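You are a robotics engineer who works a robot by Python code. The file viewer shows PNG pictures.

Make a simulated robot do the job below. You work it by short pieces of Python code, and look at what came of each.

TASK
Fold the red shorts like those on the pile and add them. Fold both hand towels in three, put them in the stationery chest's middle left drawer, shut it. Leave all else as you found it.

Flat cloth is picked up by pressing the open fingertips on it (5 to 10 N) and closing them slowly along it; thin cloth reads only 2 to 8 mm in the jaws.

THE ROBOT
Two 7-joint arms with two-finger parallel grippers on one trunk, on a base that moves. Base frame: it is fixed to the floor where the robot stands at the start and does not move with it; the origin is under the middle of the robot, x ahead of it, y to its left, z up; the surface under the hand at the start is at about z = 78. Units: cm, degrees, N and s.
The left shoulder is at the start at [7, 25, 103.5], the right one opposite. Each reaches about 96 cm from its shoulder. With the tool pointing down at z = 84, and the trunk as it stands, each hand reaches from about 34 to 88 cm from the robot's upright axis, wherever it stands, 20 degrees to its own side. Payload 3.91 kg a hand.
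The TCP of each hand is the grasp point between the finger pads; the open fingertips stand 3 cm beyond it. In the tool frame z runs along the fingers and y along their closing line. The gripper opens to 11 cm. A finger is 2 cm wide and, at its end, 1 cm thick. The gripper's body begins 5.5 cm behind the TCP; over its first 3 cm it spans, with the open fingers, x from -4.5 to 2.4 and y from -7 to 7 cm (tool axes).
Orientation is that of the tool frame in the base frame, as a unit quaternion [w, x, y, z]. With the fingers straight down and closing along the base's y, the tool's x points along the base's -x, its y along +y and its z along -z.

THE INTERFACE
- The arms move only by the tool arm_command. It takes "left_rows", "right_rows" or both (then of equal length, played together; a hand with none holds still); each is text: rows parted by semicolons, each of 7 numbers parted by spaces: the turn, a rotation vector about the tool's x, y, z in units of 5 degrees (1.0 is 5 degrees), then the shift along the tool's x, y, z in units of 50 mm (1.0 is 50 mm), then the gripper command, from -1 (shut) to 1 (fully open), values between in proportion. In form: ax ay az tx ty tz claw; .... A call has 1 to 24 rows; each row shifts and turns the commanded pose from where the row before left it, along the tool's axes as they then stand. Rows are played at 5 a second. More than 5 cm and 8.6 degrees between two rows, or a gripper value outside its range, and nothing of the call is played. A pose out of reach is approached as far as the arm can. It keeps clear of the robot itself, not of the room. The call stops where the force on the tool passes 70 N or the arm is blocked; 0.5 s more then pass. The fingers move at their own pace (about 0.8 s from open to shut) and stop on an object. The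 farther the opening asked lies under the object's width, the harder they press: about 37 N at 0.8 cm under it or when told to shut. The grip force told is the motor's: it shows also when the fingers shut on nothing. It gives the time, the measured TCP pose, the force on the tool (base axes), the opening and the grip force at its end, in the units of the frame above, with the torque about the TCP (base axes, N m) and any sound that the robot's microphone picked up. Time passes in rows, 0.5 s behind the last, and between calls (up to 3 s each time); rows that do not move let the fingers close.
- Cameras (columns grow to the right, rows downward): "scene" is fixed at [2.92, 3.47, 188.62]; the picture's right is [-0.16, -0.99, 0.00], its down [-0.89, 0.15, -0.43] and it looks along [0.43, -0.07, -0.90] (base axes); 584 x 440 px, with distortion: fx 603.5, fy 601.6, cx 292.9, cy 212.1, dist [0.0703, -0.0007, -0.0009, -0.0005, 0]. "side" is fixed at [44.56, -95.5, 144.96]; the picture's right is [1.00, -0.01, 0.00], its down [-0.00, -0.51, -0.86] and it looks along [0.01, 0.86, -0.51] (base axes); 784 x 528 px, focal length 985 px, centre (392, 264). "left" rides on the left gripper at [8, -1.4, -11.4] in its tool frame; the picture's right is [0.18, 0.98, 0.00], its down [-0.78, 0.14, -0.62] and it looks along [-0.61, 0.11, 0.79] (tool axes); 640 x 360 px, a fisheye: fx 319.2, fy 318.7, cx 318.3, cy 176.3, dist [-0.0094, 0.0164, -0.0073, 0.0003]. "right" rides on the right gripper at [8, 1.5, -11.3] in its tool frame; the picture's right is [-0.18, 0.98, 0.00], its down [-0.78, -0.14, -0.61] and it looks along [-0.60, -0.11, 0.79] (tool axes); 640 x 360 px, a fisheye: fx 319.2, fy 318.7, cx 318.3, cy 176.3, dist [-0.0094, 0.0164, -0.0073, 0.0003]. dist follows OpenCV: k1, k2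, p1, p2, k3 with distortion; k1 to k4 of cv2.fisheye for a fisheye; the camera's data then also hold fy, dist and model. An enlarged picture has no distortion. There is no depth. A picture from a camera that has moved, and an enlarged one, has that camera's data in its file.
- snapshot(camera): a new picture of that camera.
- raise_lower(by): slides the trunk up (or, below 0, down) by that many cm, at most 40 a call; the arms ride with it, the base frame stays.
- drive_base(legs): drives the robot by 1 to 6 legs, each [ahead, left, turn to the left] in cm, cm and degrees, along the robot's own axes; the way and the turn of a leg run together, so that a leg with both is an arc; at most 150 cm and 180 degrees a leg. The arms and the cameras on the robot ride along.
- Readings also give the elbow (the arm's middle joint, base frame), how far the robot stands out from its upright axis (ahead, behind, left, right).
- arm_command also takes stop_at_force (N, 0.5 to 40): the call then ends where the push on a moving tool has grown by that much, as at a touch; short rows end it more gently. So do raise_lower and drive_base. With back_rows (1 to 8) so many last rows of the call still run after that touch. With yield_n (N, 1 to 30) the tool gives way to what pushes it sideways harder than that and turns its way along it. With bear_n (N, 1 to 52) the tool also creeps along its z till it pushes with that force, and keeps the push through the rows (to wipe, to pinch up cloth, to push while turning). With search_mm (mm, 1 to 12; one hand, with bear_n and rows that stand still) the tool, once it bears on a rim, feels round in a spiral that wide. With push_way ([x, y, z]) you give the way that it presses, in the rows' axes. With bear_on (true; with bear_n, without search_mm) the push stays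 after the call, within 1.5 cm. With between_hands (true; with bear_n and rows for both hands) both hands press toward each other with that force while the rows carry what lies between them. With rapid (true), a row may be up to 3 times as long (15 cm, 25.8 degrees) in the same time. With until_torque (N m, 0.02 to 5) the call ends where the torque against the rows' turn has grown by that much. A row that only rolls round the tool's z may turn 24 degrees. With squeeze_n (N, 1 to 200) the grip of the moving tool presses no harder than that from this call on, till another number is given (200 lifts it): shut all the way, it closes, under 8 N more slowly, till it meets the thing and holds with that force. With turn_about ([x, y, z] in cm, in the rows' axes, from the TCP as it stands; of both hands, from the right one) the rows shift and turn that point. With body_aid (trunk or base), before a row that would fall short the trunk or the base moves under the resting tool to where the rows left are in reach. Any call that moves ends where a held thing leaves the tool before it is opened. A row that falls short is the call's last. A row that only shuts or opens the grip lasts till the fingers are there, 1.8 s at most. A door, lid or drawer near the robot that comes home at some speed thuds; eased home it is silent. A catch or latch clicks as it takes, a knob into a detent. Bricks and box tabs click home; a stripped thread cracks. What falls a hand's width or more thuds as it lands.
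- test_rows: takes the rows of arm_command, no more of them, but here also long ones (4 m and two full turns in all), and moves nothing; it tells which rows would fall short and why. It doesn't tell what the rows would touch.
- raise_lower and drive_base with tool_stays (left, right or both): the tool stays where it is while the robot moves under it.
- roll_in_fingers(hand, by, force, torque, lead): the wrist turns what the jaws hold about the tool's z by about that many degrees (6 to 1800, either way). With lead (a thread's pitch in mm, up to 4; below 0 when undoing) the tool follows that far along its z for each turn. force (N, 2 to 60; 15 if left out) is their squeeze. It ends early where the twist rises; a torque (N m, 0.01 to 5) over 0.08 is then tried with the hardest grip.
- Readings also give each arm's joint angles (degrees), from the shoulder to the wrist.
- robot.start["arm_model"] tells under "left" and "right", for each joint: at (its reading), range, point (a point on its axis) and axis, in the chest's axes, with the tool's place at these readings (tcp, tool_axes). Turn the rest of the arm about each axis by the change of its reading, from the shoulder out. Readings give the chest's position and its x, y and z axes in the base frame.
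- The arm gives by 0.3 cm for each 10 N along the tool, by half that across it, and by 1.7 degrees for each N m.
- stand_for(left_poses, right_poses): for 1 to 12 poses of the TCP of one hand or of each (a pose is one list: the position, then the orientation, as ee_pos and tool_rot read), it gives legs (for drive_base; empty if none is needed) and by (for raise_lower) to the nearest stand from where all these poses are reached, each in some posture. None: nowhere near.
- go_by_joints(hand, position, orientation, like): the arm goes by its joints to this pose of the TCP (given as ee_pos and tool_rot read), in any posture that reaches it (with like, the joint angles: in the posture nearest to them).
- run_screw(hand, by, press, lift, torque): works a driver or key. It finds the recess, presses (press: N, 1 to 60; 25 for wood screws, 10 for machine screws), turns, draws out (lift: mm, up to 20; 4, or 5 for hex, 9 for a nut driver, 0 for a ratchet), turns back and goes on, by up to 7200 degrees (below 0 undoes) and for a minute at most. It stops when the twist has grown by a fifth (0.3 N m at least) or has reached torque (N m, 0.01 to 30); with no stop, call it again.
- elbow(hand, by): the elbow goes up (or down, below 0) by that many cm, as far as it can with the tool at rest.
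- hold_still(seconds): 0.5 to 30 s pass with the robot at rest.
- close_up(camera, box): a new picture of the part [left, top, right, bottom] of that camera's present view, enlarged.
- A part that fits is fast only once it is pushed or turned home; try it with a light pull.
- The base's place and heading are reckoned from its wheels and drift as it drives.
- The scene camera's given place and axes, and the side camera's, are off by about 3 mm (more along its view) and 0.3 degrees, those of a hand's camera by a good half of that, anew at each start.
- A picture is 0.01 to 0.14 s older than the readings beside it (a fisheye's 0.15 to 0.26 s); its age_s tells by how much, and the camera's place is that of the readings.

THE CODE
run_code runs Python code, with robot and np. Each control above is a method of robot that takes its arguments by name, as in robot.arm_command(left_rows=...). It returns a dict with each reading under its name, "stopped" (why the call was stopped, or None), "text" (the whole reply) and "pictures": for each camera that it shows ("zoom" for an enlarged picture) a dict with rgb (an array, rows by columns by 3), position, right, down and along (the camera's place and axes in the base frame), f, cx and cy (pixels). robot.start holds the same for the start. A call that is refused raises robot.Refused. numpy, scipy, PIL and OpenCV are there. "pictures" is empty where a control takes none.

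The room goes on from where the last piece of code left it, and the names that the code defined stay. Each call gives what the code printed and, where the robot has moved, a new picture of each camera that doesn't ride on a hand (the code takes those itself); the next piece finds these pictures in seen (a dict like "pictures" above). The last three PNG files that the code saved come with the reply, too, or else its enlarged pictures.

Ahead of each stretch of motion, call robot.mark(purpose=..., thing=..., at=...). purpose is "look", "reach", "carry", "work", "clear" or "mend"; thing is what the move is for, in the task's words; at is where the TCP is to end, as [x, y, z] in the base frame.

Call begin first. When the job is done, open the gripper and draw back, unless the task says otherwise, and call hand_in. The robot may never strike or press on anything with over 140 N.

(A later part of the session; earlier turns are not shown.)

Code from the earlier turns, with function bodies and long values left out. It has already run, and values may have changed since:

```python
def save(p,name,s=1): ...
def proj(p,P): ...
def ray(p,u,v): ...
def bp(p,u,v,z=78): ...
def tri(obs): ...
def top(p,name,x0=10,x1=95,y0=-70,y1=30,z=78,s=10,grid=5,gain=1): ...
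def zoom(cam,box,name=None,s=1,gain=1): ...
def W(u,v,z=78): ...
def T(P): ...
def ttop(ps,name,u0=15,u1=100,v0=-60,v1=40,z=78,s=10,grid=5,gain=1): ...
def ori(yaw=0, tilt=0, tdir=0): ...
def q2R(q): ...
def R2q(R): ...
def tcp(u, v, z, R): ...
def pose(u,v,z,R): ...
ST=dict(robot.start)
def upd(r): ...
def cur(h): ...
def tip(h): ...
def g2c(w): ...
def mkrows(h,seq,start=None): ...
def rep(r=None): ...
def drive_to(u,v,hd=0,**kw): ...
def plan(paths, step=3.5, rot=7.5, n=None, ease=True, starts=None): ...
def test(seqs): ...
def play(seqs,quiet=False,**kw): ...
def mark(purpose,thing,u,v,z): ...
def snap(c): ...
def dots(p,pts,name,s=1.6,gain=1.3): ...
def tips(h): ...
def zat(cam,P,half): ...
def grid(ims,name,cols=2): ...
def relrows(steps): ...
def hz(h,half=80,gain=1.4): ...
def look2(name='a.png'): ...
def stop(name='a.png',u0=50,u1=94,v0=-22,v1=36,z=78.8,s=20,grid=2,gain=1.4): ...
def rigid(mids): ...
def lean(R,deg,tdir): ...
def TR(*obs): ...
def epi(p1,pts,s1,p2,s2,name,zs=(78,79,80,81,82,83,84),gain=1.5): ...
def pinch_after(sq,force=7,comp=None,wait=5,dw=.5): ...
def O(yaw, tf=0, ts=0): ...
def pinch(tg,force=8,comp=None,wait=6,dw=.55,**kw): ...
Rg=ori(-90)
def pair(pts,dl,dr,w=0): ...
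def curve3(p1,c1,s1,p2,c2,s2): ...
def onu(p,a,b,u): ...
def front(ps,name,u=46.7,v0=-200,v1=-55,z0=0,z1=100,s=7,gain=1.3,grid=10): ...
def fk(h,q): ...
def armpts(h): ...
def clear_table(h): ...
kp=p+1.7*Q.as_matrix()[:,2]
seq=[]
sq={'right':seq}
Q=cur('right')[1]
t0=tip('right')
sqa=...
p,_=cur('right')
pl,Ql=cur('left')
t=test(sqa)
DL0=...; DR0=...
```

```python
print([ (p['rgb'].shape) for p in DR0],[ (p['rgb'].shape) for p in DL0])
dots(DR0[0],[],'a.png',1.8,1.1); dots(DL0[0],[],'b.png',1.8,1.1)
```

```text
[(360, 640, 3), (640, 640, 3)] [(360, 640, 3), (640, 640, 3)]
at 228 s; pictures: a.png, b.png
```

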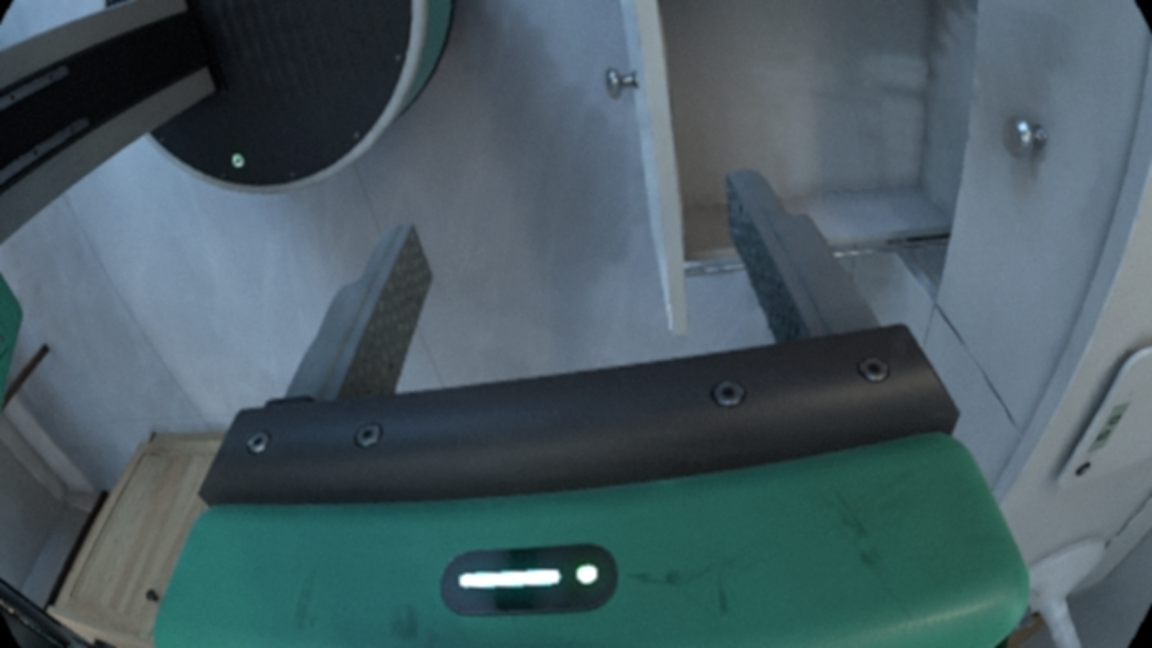

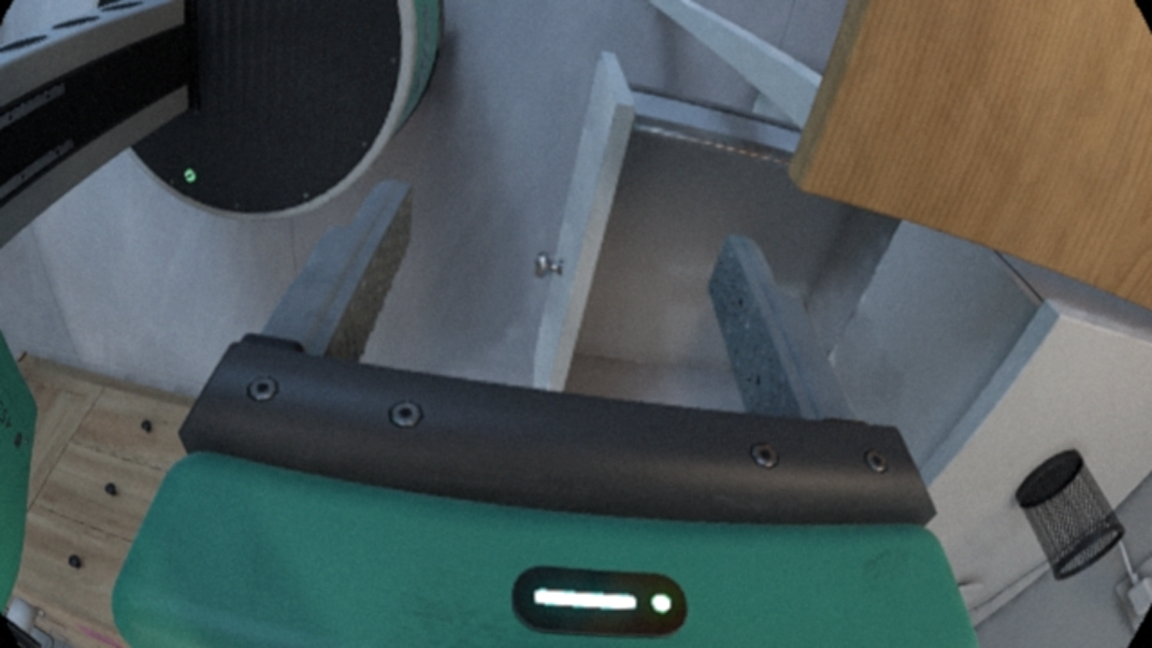

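```python
a=zoom('right',[380,0,560,180],'a.png',1.3,1.5); b=zoom('left',[300,20,520,240],'b.png',1.3,1.5)
print(a['rgb'].shape,b['rgb'].shape)
TR((DR0[0],920,188,1.8),(DL0[0],805,305,1.8))
stop('c.png',24,92,-24,34,78.8,12,4)
```

```text
(640, 640, 3) (640, 640, 3)
[ 161.34 -208.61 -131.23] [1.92 1.92]
at 228 s; pictures: a.png, b.png, c.png
```

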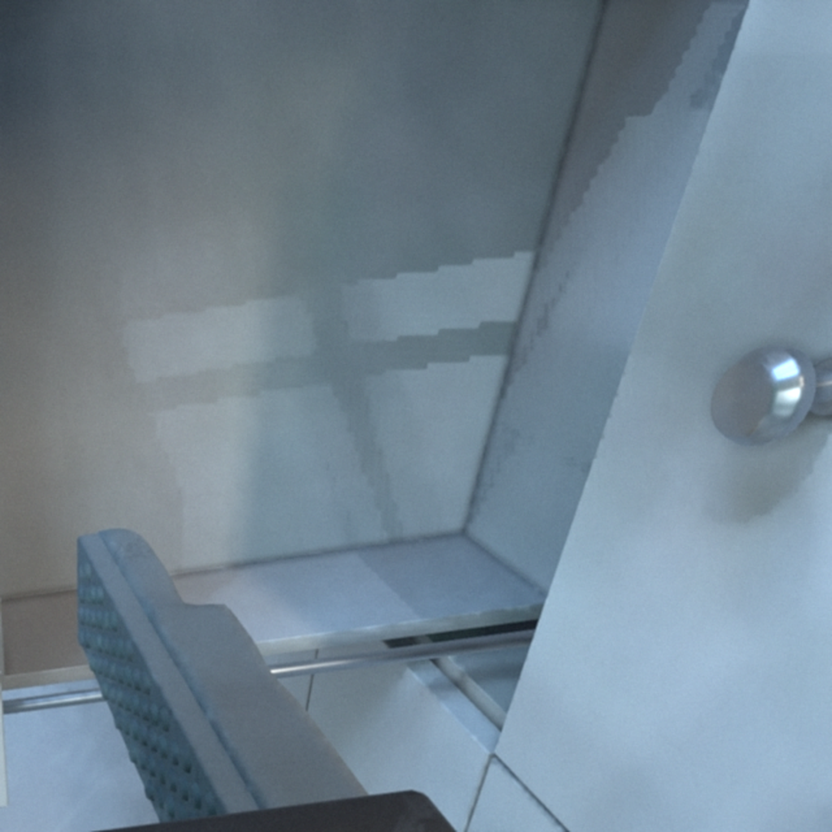

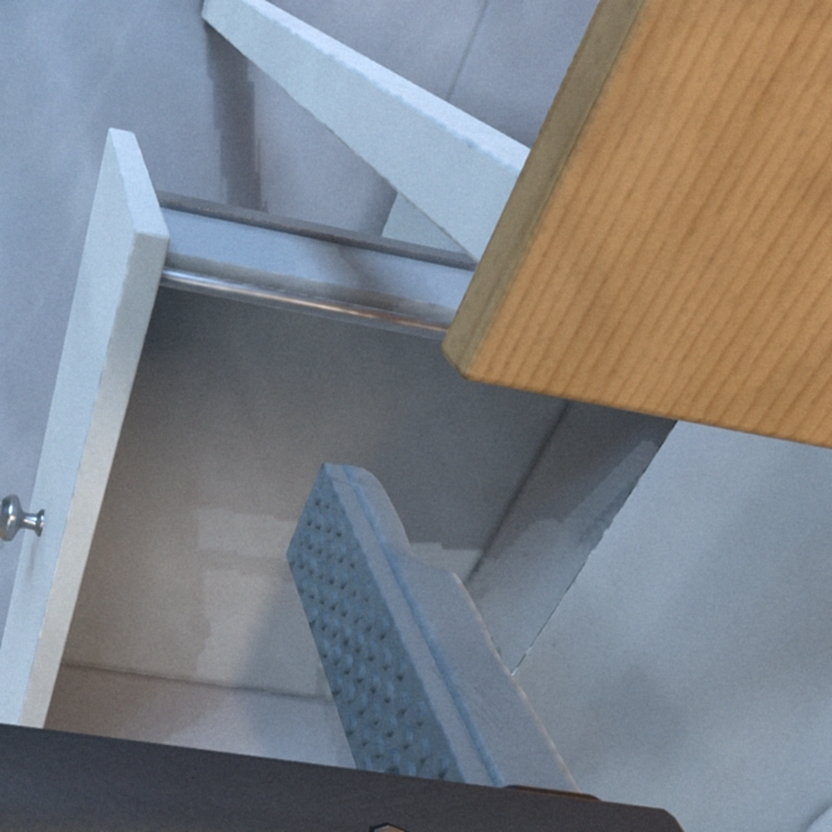

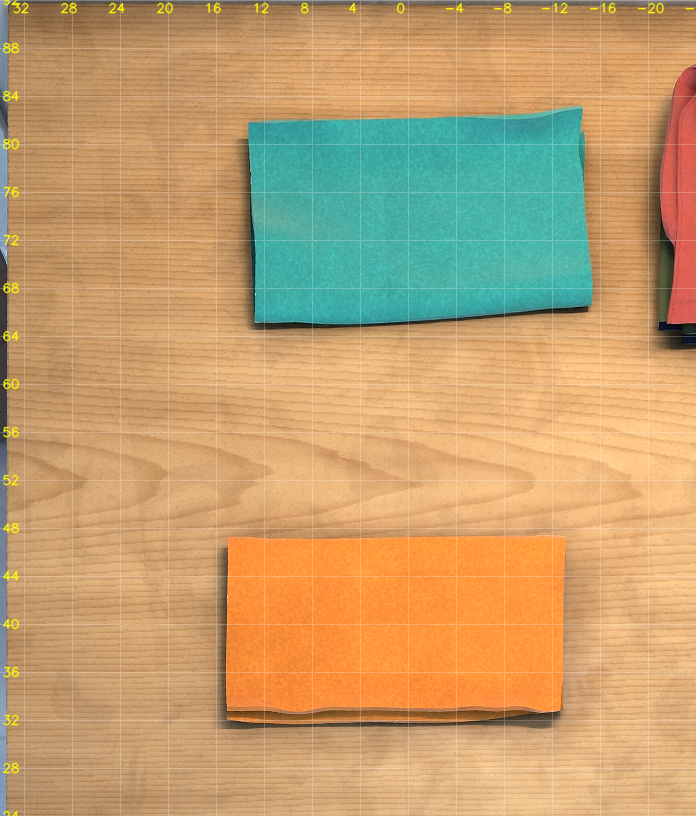

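```python
def line3(p,l1,q,l2,s=1.3):
    def pl(p,l):
        n=np.cross(T(ray(p,l[0]/s,l[1]/s)),T(ray(p,l[2]/s,l[3]/s)));n/=np.linalg.norm(n);return n,n@T(np.asarray(p['position']))
    n1,d1=pl(p,l1);n2,d2=pl(q,l2)
    o=T(np.asarray(p['position']))
    for k in(0,2):
        d=T(ray(p,l1[k]/s,l1[k+1]/s)); print(np.round(o+d*(d2-n2@o)/(n2@d),2),end=' ')
    print('angle',round(np.degrees(np.arccos(abs(n1@n2))),1))
line3(a,(0,598,465,532),b,(62,664,322,697))
line3(a,(465,532,603,0),b,(468,582,570,402))
TR((a,125,320,1.3),(b,198,512,1.3)); TR((a,532,251,1.3),(b,486,549,1.3))
for z in(34,35,36,37): print(z,np.round(T(bp(a,465/1.3,532/1.3,z)),1))
print('rail L',[np.round(onu(b,x/1.3,y/1.3,17.2),1) for x,y in((162,277),(167,207))])
print('rail R',[np.round(onu(a,x/1.3,y/1.3,17.2),1) for x,y in((3,707),(3,680),(0,598))])
```

```text
[  19.76 -114.94   39.62] [  53.66 -116.62   37.34] angle 13.1
[  68.8  -129.79   12.87] [ 63.6  -87.63  21.39] angle 2.1
[ 27.82 -97.08  40.52] [0.49 0.49]
[ 53.04 -98.29  37.36] [0.26 0.26]
34 [  55.7 -118.4   34. ]
35 [  55.1 -117.9   35. ]
36 [  54.5 -117.3   36. ]
37 [  53.9 -116.8   37. ]
rail L [array([ 17.2, -74.5,  58.4]), array([ 17.2, -72.2,  55. ])]
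rail R [array([  17.2, -108.8,   62.9]), array([  17.2, -106.5,   63.9]), array([  17.2, -101.3,   65.2])]
at 228 s; pictures: none, as the robot has not moved
```

```python
mark('reach','orange hand towel',37.7,1.1,85)
r=drive_to(-9.4,1.1,0)
L=snap('left');R=snap('right')
ttop(L,'a.png',24,56,-20,24,79.5,18,2,1.2); ttop(R,'b.png',24,56,-20,24,79.5,18,2,1.2)
grid([dots(L,[],None,1,1.1),dots(R,[],None,1,1.1),dots(zat('side',W(38,1,83),130),[W(*tip('left')),W(*tip('right'))],None,1,1.3),dots(zat('scene',W(38,1,83),130),[W(*tip('left')),W(*tip('right'))],None,1,1.3)],'c.png')
```

```text
left tip [37.62  7.94 88.01] z [-0.  0. -1.] x [0.01 1.   0.  ] w 8.97 gf 0.2 F [0.0, -0.2, -0.3] j [112, 35, -103, 119, 105, -82, -10]
right tip [ 37.72 -13.21  87.88] z [-0.02  0.   -1.  ] x [0.01 1.   0.  ] w 8.92 gf 0.0 F [0.4, -0.1, 0.1] j [96, 35, -86, 117, -81, 95, -8]
base uv [-9.61 -2.  ] hd -0.83 chest z 103.23 t 233.1
at 233 s; pictures: scene, side, a.png, b.png, c.png
```

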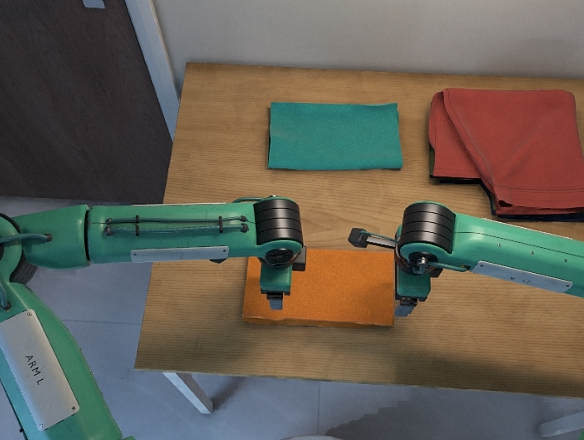

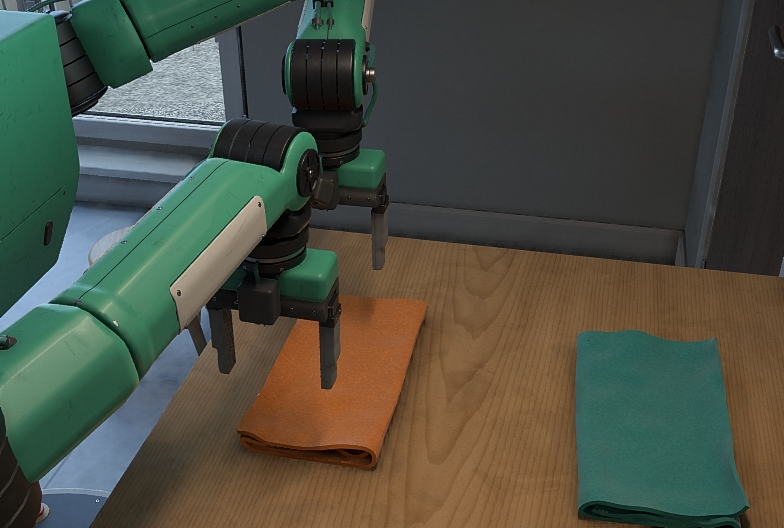

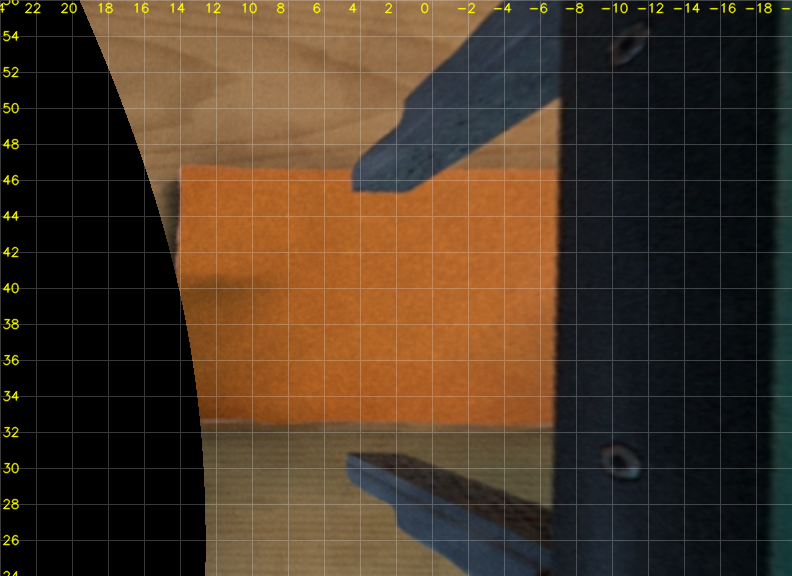

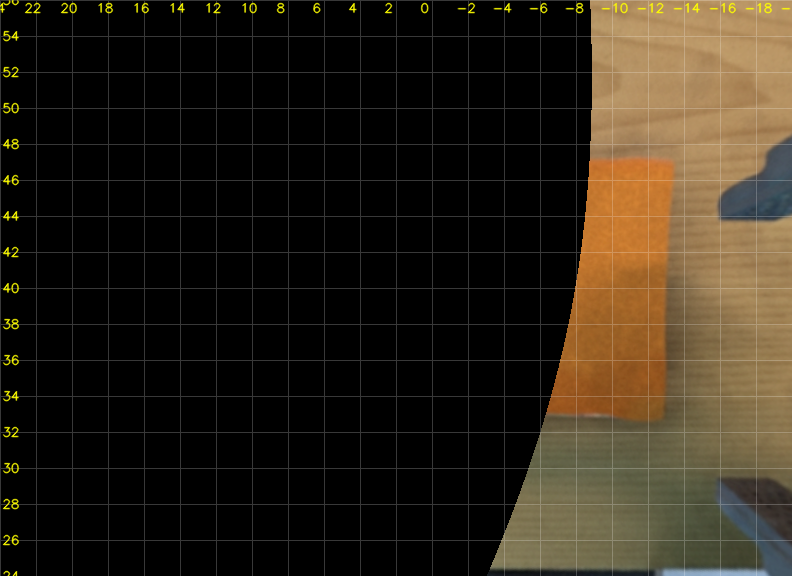

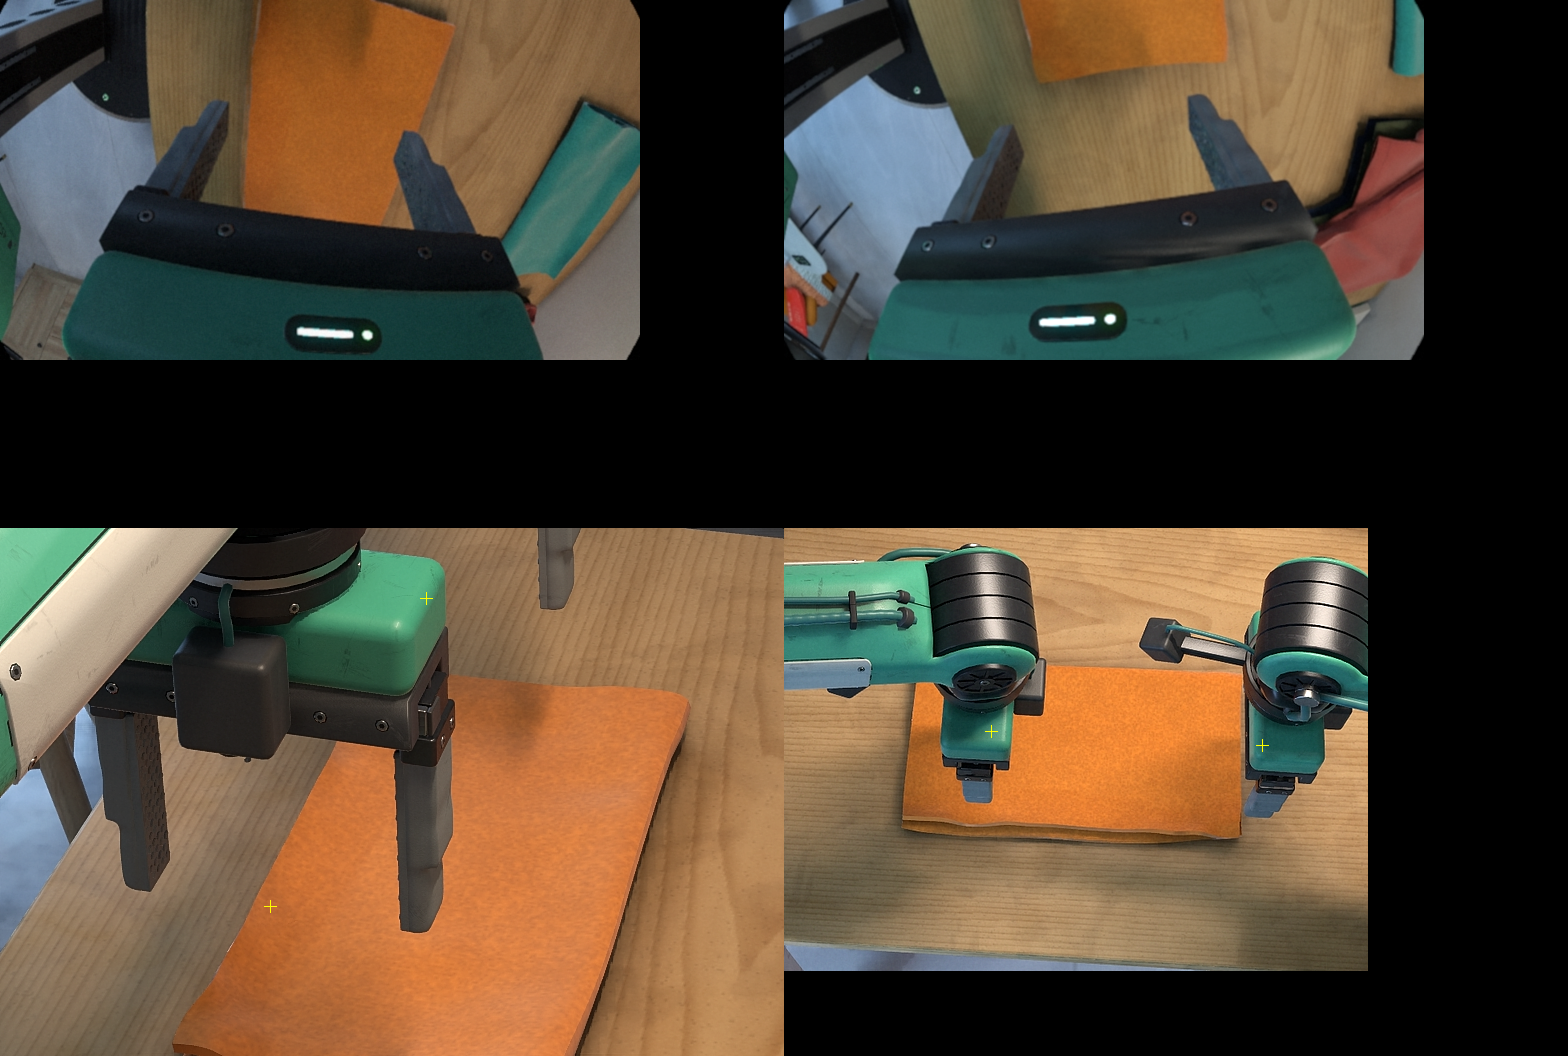

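```python
z1=zat('side',W(39.3,-12.9,79),85); dots(z1,[W(32,-12.9,78),W(47,-12.9,78),W(32,-12.9,80),W(47,-12.9,80)],'a.png',1.4,1.6)
z2=zat('side',W(73.5,-13,81),100); dots(z2,[W(66,-15,78),W(82,-15,78),W(66,-15,80),W(82,-15,80)],'b.png',1.4,1.6)
```

```text
at 233 s; pictures: a.png, b.png
```

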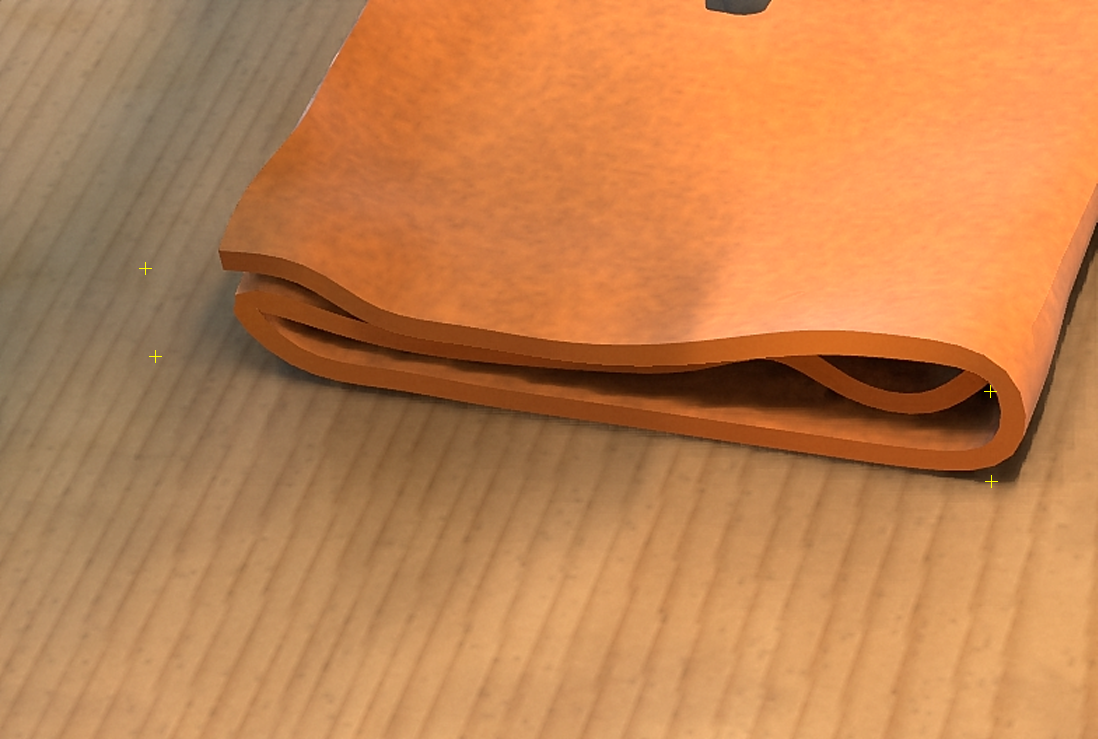

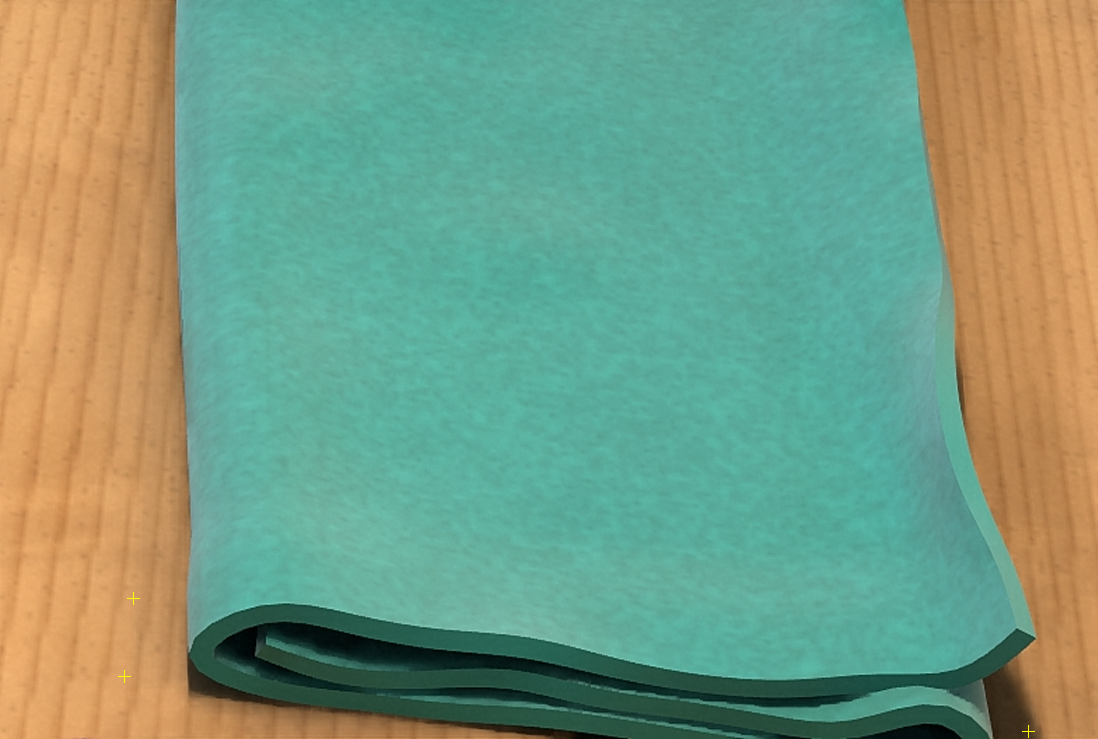

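```python
mark('reach','orange hand towel',38.4,0.6,79.3)
sq=plan({'left':[(38.25,10.5,83,Rg,8.5),(38.25,10.7,80.9,Rg,8.5)],'right':[(38.5,-9.8,83,Rg,8.5),(38.55,-9.4,80.9,Rg,8.5)]},step=3)
t=test(sq)
if 'every row' in t['text']:
    play(sq)
    look2('a.png')
```

```text
4 rows: every row is in reach
left tip [38.19 10.72 80.93] z [-0.  0. -1.] x [0.01 1.   0.  ] w 8.57 gf 0.0 F [0.0, -0.1, -0.1] j [106, 39, -108, 120, 96, -77, -10]
right tip [38.53 -9.4  80.91] z [-0. -0. -1.] x [ 0.  1. -0.] w 8.62 gf 0.0 F [-0.2, 0.2, 0.0] j [90, 30, -90, 114, -90, 90, -6]
base uv [-9.62 -2.  ] hd -0.93 chest z 103.26 t 234.4
at 234 s; pictures: scene, side, a.png
```

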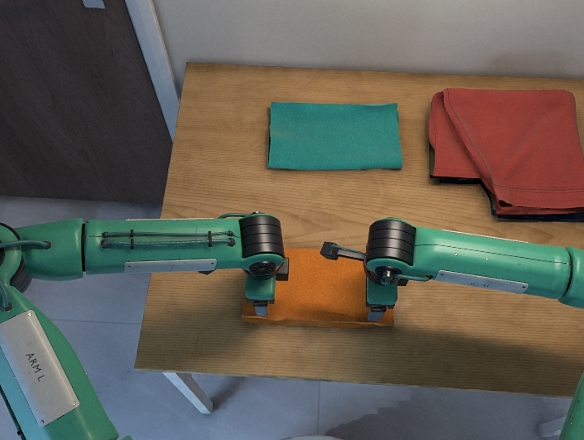

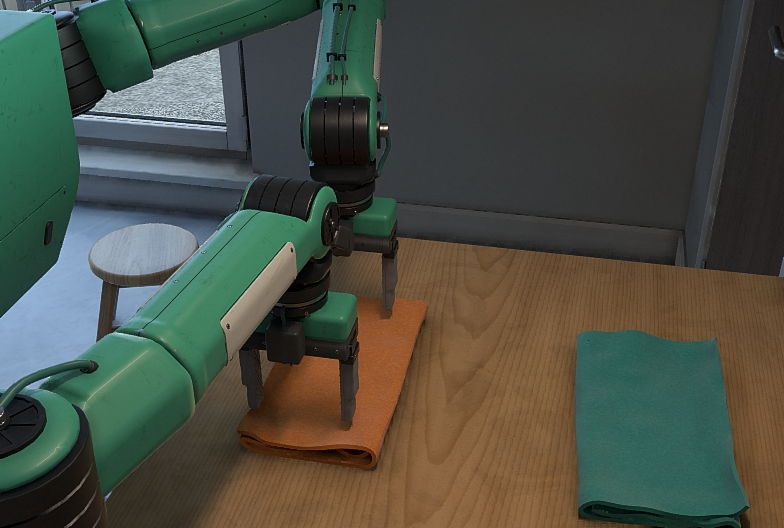

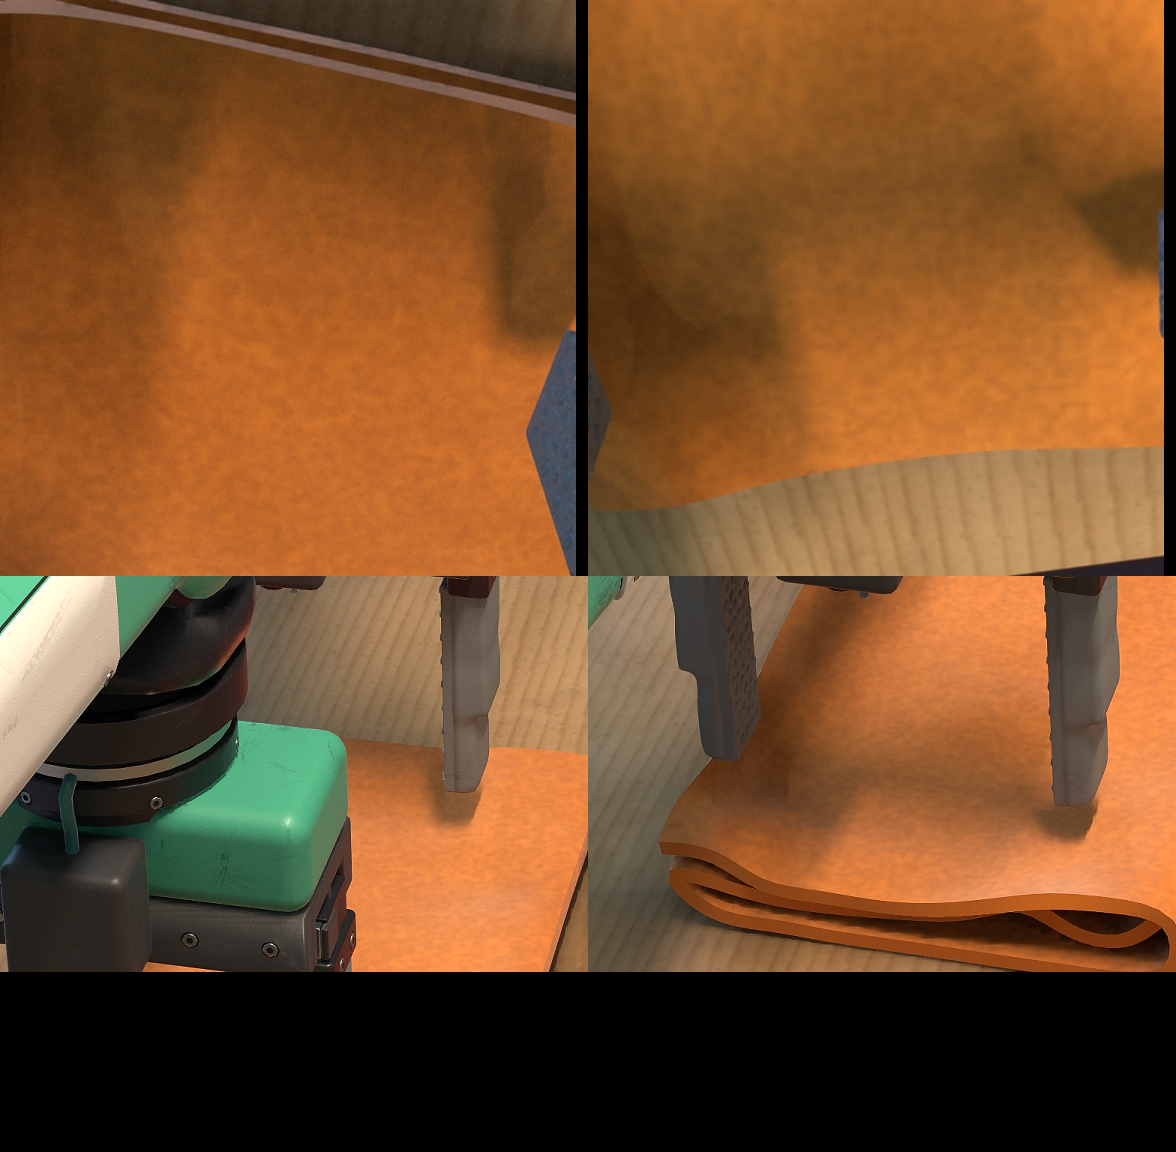

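```python
mark('reach','orange hand towel',38.4,0.6,79.0)
r=pinch({'left':(38.3,10.7,79.7,Rg,8.5),'right':(38.65,-9.4,79.7,Rg,8.5)},force=9,wait=5,dw=.5,squeeze_n=25)
print(r['text'][:600])
def look3(name='a.png',half=90):
    grid([dots(snap('left'),[],None,1.15,1.2),dots(snap('right'),[],None,1.15,1.2),dots(zat('side',W(*tip('right')),half),[],None,.94,1.5),dots(zat('scene',W(*((tip('left')+tip('right'))/2)),110),[],None,1.2,1.4)],name)
look3()
```

```text
left tip [38.31 10.64 78.68] z [ 0.01 -0.01 -1.  ] x [-0.01  1.   -0.01] w 1.88 gf 20.6 F [0.0, -2.3, 9.2] j [103, 39, -109, 120, 93, -75, -9]
right tip [38.69 -9.31 78.75] z [ 0.01  0.01 -1.  ] x [-0.    1.    0.01] w 1.92 gf 18.5 F [0.9, 2.1, 8.8] j [88, 30, -91, 114, -93, 88, -7]
base uv [-9.61 -2.  ] hd -0.93 chest z 103.28 t 239.7
time_s: 239.7
left_ee_pos: [39.7, 2.08, 81.68]
left_tool_rot: [0.005, 0.778, 0.628, -0.002]
left_ft_force: [0.0, -2.3, 9.2]
left_mean force: [0.08, -0.87, 8.25]
left_torque: [0.06, 0.01, 0.02]
left_gripper_width: 1.88
left_gripper_force: 20.6
left_joint angles: [103.1, 38.8, -109.2, 120.1, 93.1, -75.0, -9.3]
left_elbow: [39.12, 38.2, 110.0]
right_ee_pos: [35.71, -17.53, 81.75]
right_tool_rot: [0.0, 0.779, 0.627, 0.006]
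right_ft_force: [0.9, 2.1, 8.8]
right_mean force: [0.23, 0.47, 8.2]
right_torque: [0.07, -0.07, -0.03]
right_gripper_width: 1.92
right_gripper_force: 18.5
right_joint angles: [8
at 240 s; pictures: scene, side, a.png
```

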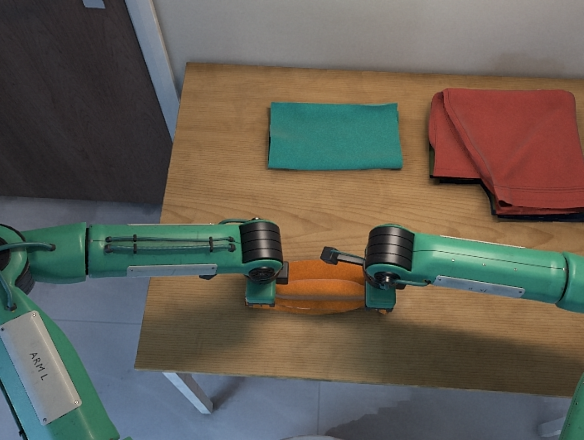

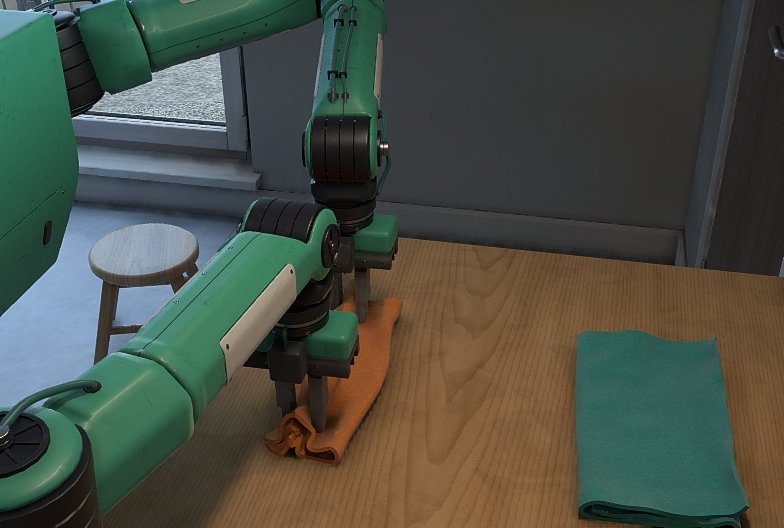

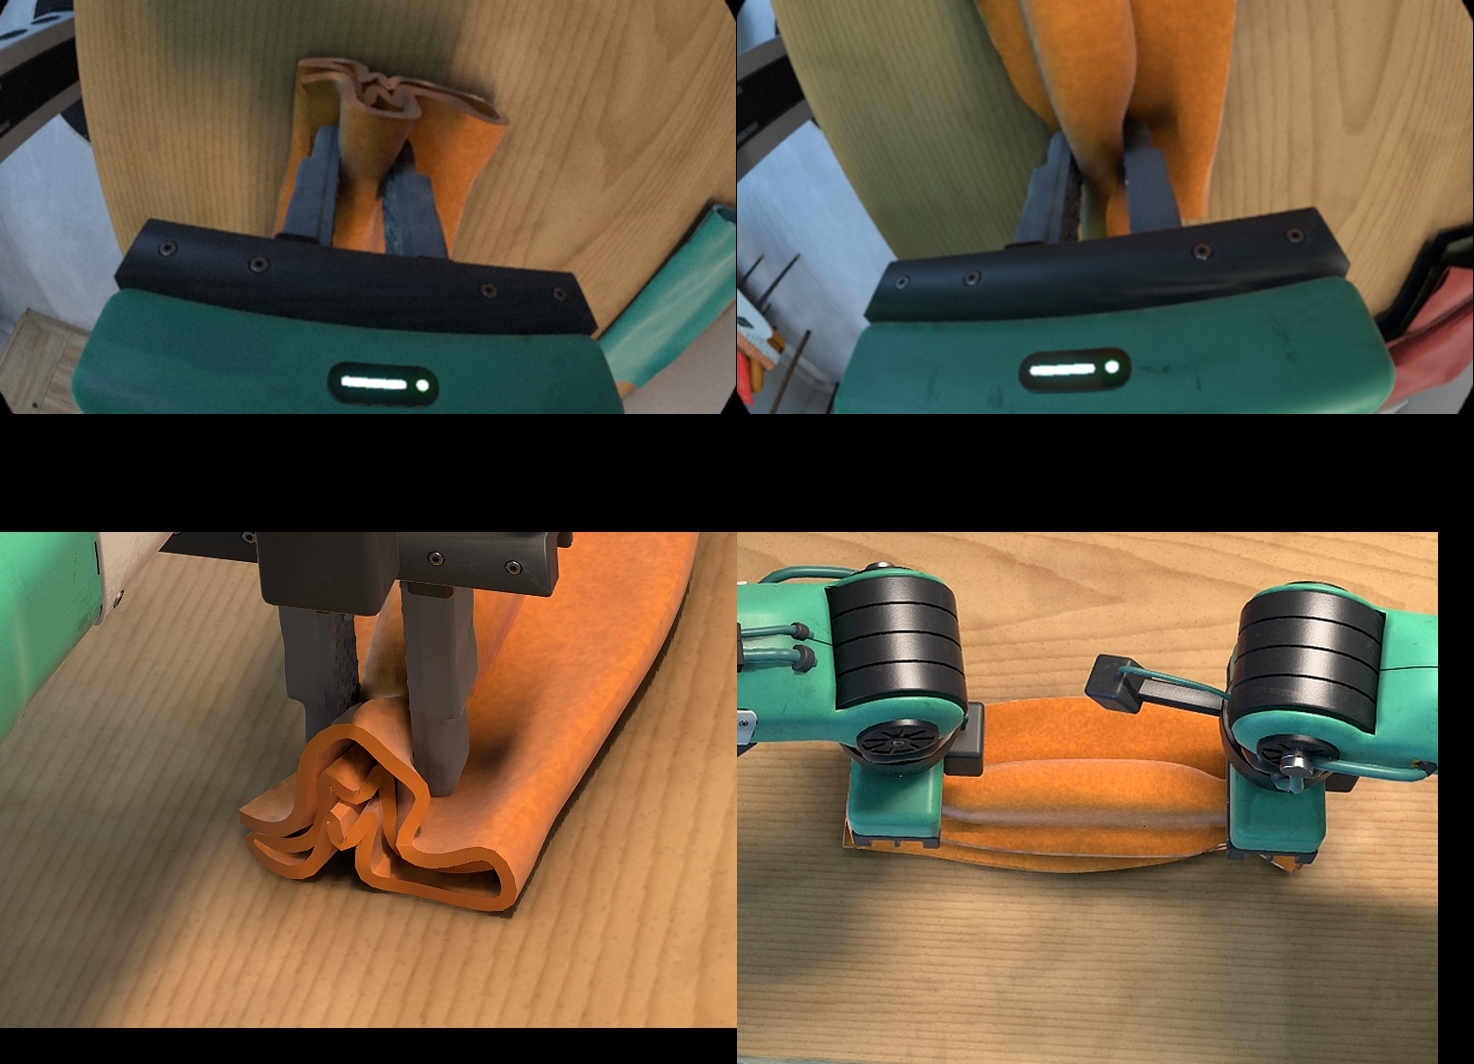

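```python
mark('carry','orange hand towel',38.4,0.7,88)
sq=plan({'left':[(38.3,10.6,81,Rg,0),(38.2,10.5,88.5,Rg,0)],'right':[(38.7,-9.3,81,Rg,0),(38.6,-9.2,88.5,Rg,0)]},step=2.2)
r=play(sq); look3(half=110)
```

```text
left tip [38.25 10.46 88.19] z [-0.    0.01 -1.  ] x [0.   1.   0.01] w 1.85 gf 20.2 F [-0.2, -0.8, -0.8] j [111, 39, -103, 119, 105, -83, -12]
right tip [38.65 -9.22 88.13] z [-0. -0. -1.] x [ 0.  1. -0.] w 1.72 gf 21.1 F [0.0, 0.2, -0.4] j [95, 29, -85, 113, -83, 95, -6]
base uv [-9.61 -2.  ] hd -0.93 chest z 103.22 t 241.5
at 242 s; pictures: scene, side, a.png
```

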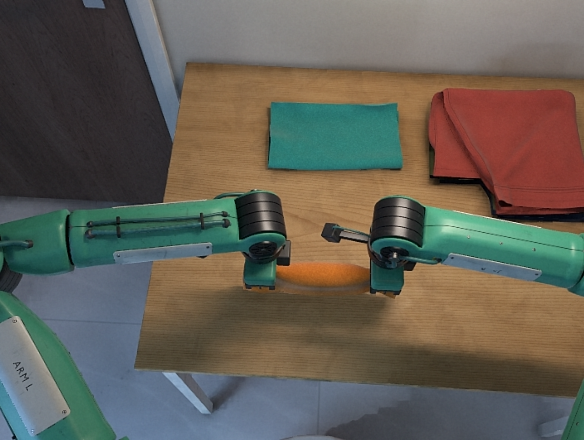

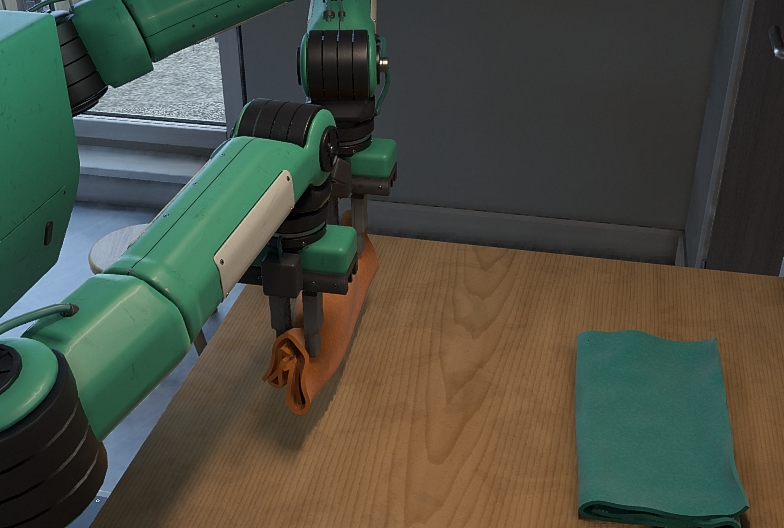

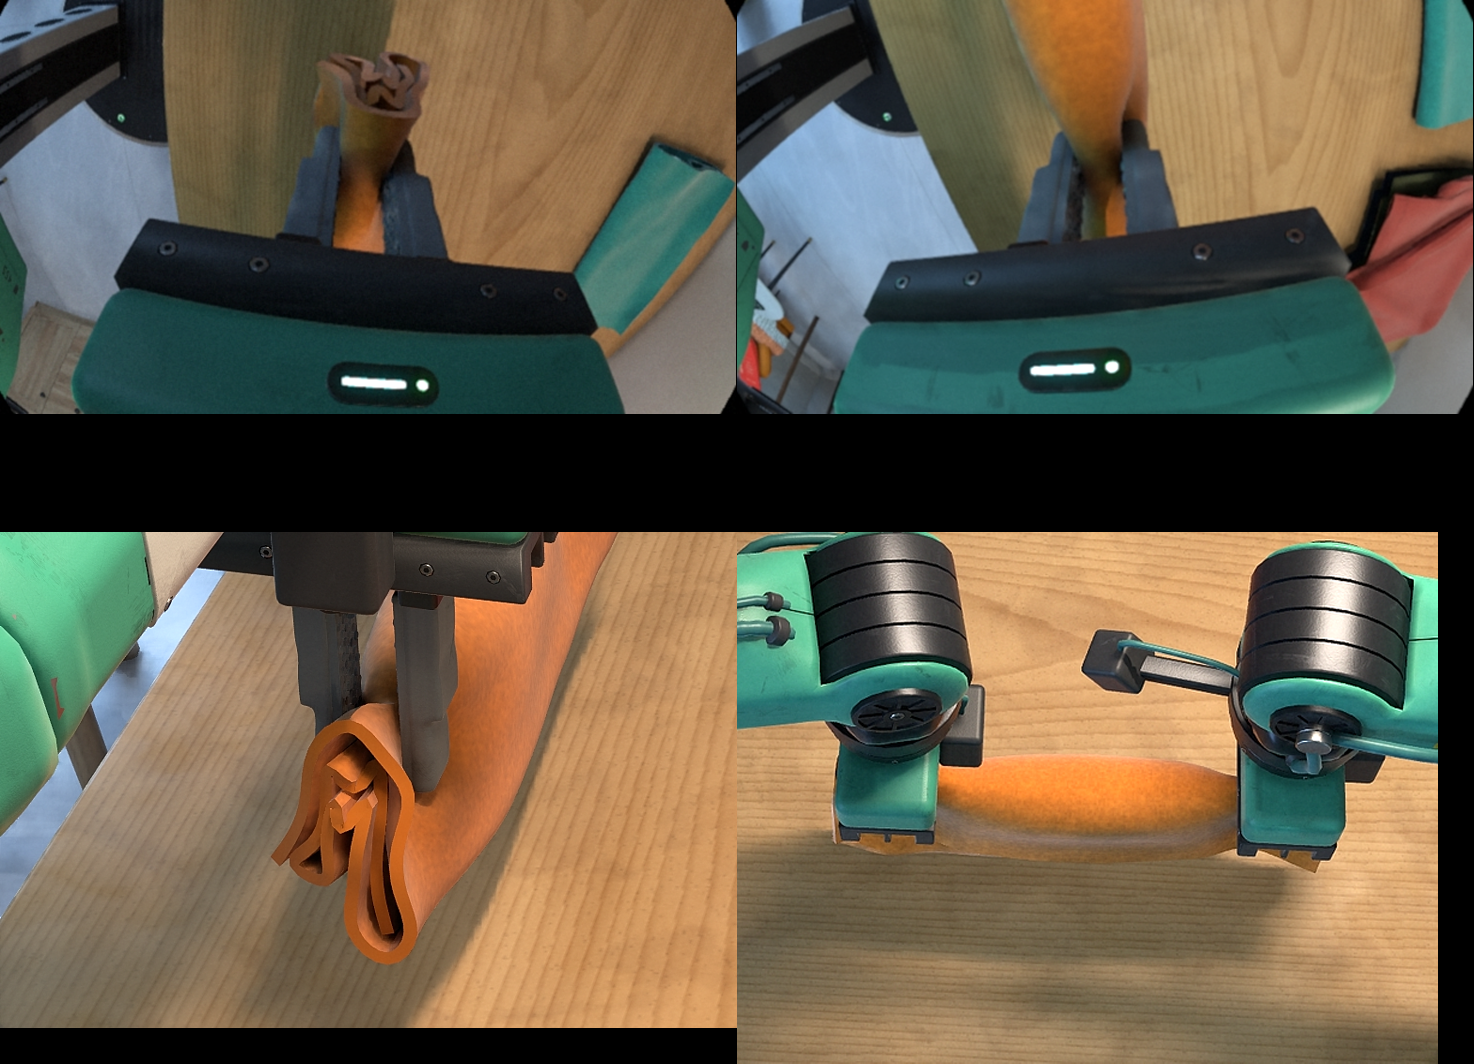

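```python
for h in('left','right'):
    P=armpts(h); print(h,[np.round(p,1).tolist() for p in P]); print('lens',np.linalg.norm(P[3]-P[1]),np.linalg.norm(P[5]-P[3]),np.linalg.norm(P[7]-P[5]))
    print([j['range'] for j in (robot.start['arm_model'][h]['joints'] if isinstance(robot.start['arm_model'][h],dict) and 'joints' in robot.start['arm_model'][h] else [])])
print(ST['stands out'],ST['trunk travel left (down, up)'],ST['chest position'],ST['chest axes'])
print(str(robot.start['arm_model']['left'])[:1200])
```

```text
left [[-2.4, 15.3, 103.2], [-2.3, 22.9, 103.2], [6.6, 30.2, 106.6], [28.5, 45.9, 114.4], [32.8, 34.8, 113.5], [38.0, 10.3, 110.4], [38.0, 10.4, 104.9], [37.9, 10.5, 91.4]]
lens 40.05089727737202 37.0572345199887 19.000189533276064
[]
right [[-3.1, -19.6, 103.3], [-3.2, -27.1, 103.3], [7.1, -33.2, 104.2], [32.2, -45.5, 106.7], [35.5, -34.1, 108.0], [38.3, -9.2, 110.3], [38.3, -9.2, 104.8], [38.3, -9.2, 91.3]]
lens 40.03981374029438 37.0502601971901 19.000286496140145
[]
[54.0, 29.0, 56.0, 50.0] [-46.7, 47.3] [-9.58, 0.04, 103.22] [[0.9717, -0.2361, -0.004], [0.2361, 0.9717, -0.0002], [0.0039, -0.0007, 1.0]]
{'at': [94.9, 47.57, -84.08, 112.75, 97.02, -97.46, 65.41], 'range': [[-66.0, 170.0], [-23.0, 147.0], [-147.0, 147.0], [2.0, 144.0], [-164.0, 164.0], [-115.0, 115.0], [-172.0, 172.0]], 'point': [[6.63, 17.47, 0.05], [6.63, 25.03, 0.05], [14.69, 33.89, 0.77], [34.95, 53.22, 2.78], [41.56, 43.35, 4.58], [51.77, 20.6, 7.91], [51.77, 20.59, 2.41]], 'axis': [[0.0, -1.0, 0.0003], [-0.089, 0.0003, 0.996], [-0.672, -0.7381, -0.0598], [0.1644, -0.0699, -0.9839], [-0.4061, 0.9042, -0.1321], [-0.9123, -0.4095, 0.001], [0.0, 0.0024, 1.0]], 'slides': [False, False, False, False, False, False, False], 'tcp': [51.78, 20.56, -11.09], 'tool_axes': [[-1.0, 0.0073, 0.0],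 [0.0073, 1.0, -0.0024], [0.0, -0.0024, -1.0]]}
at 242 s; pictures: none, as the robot has not moved
```

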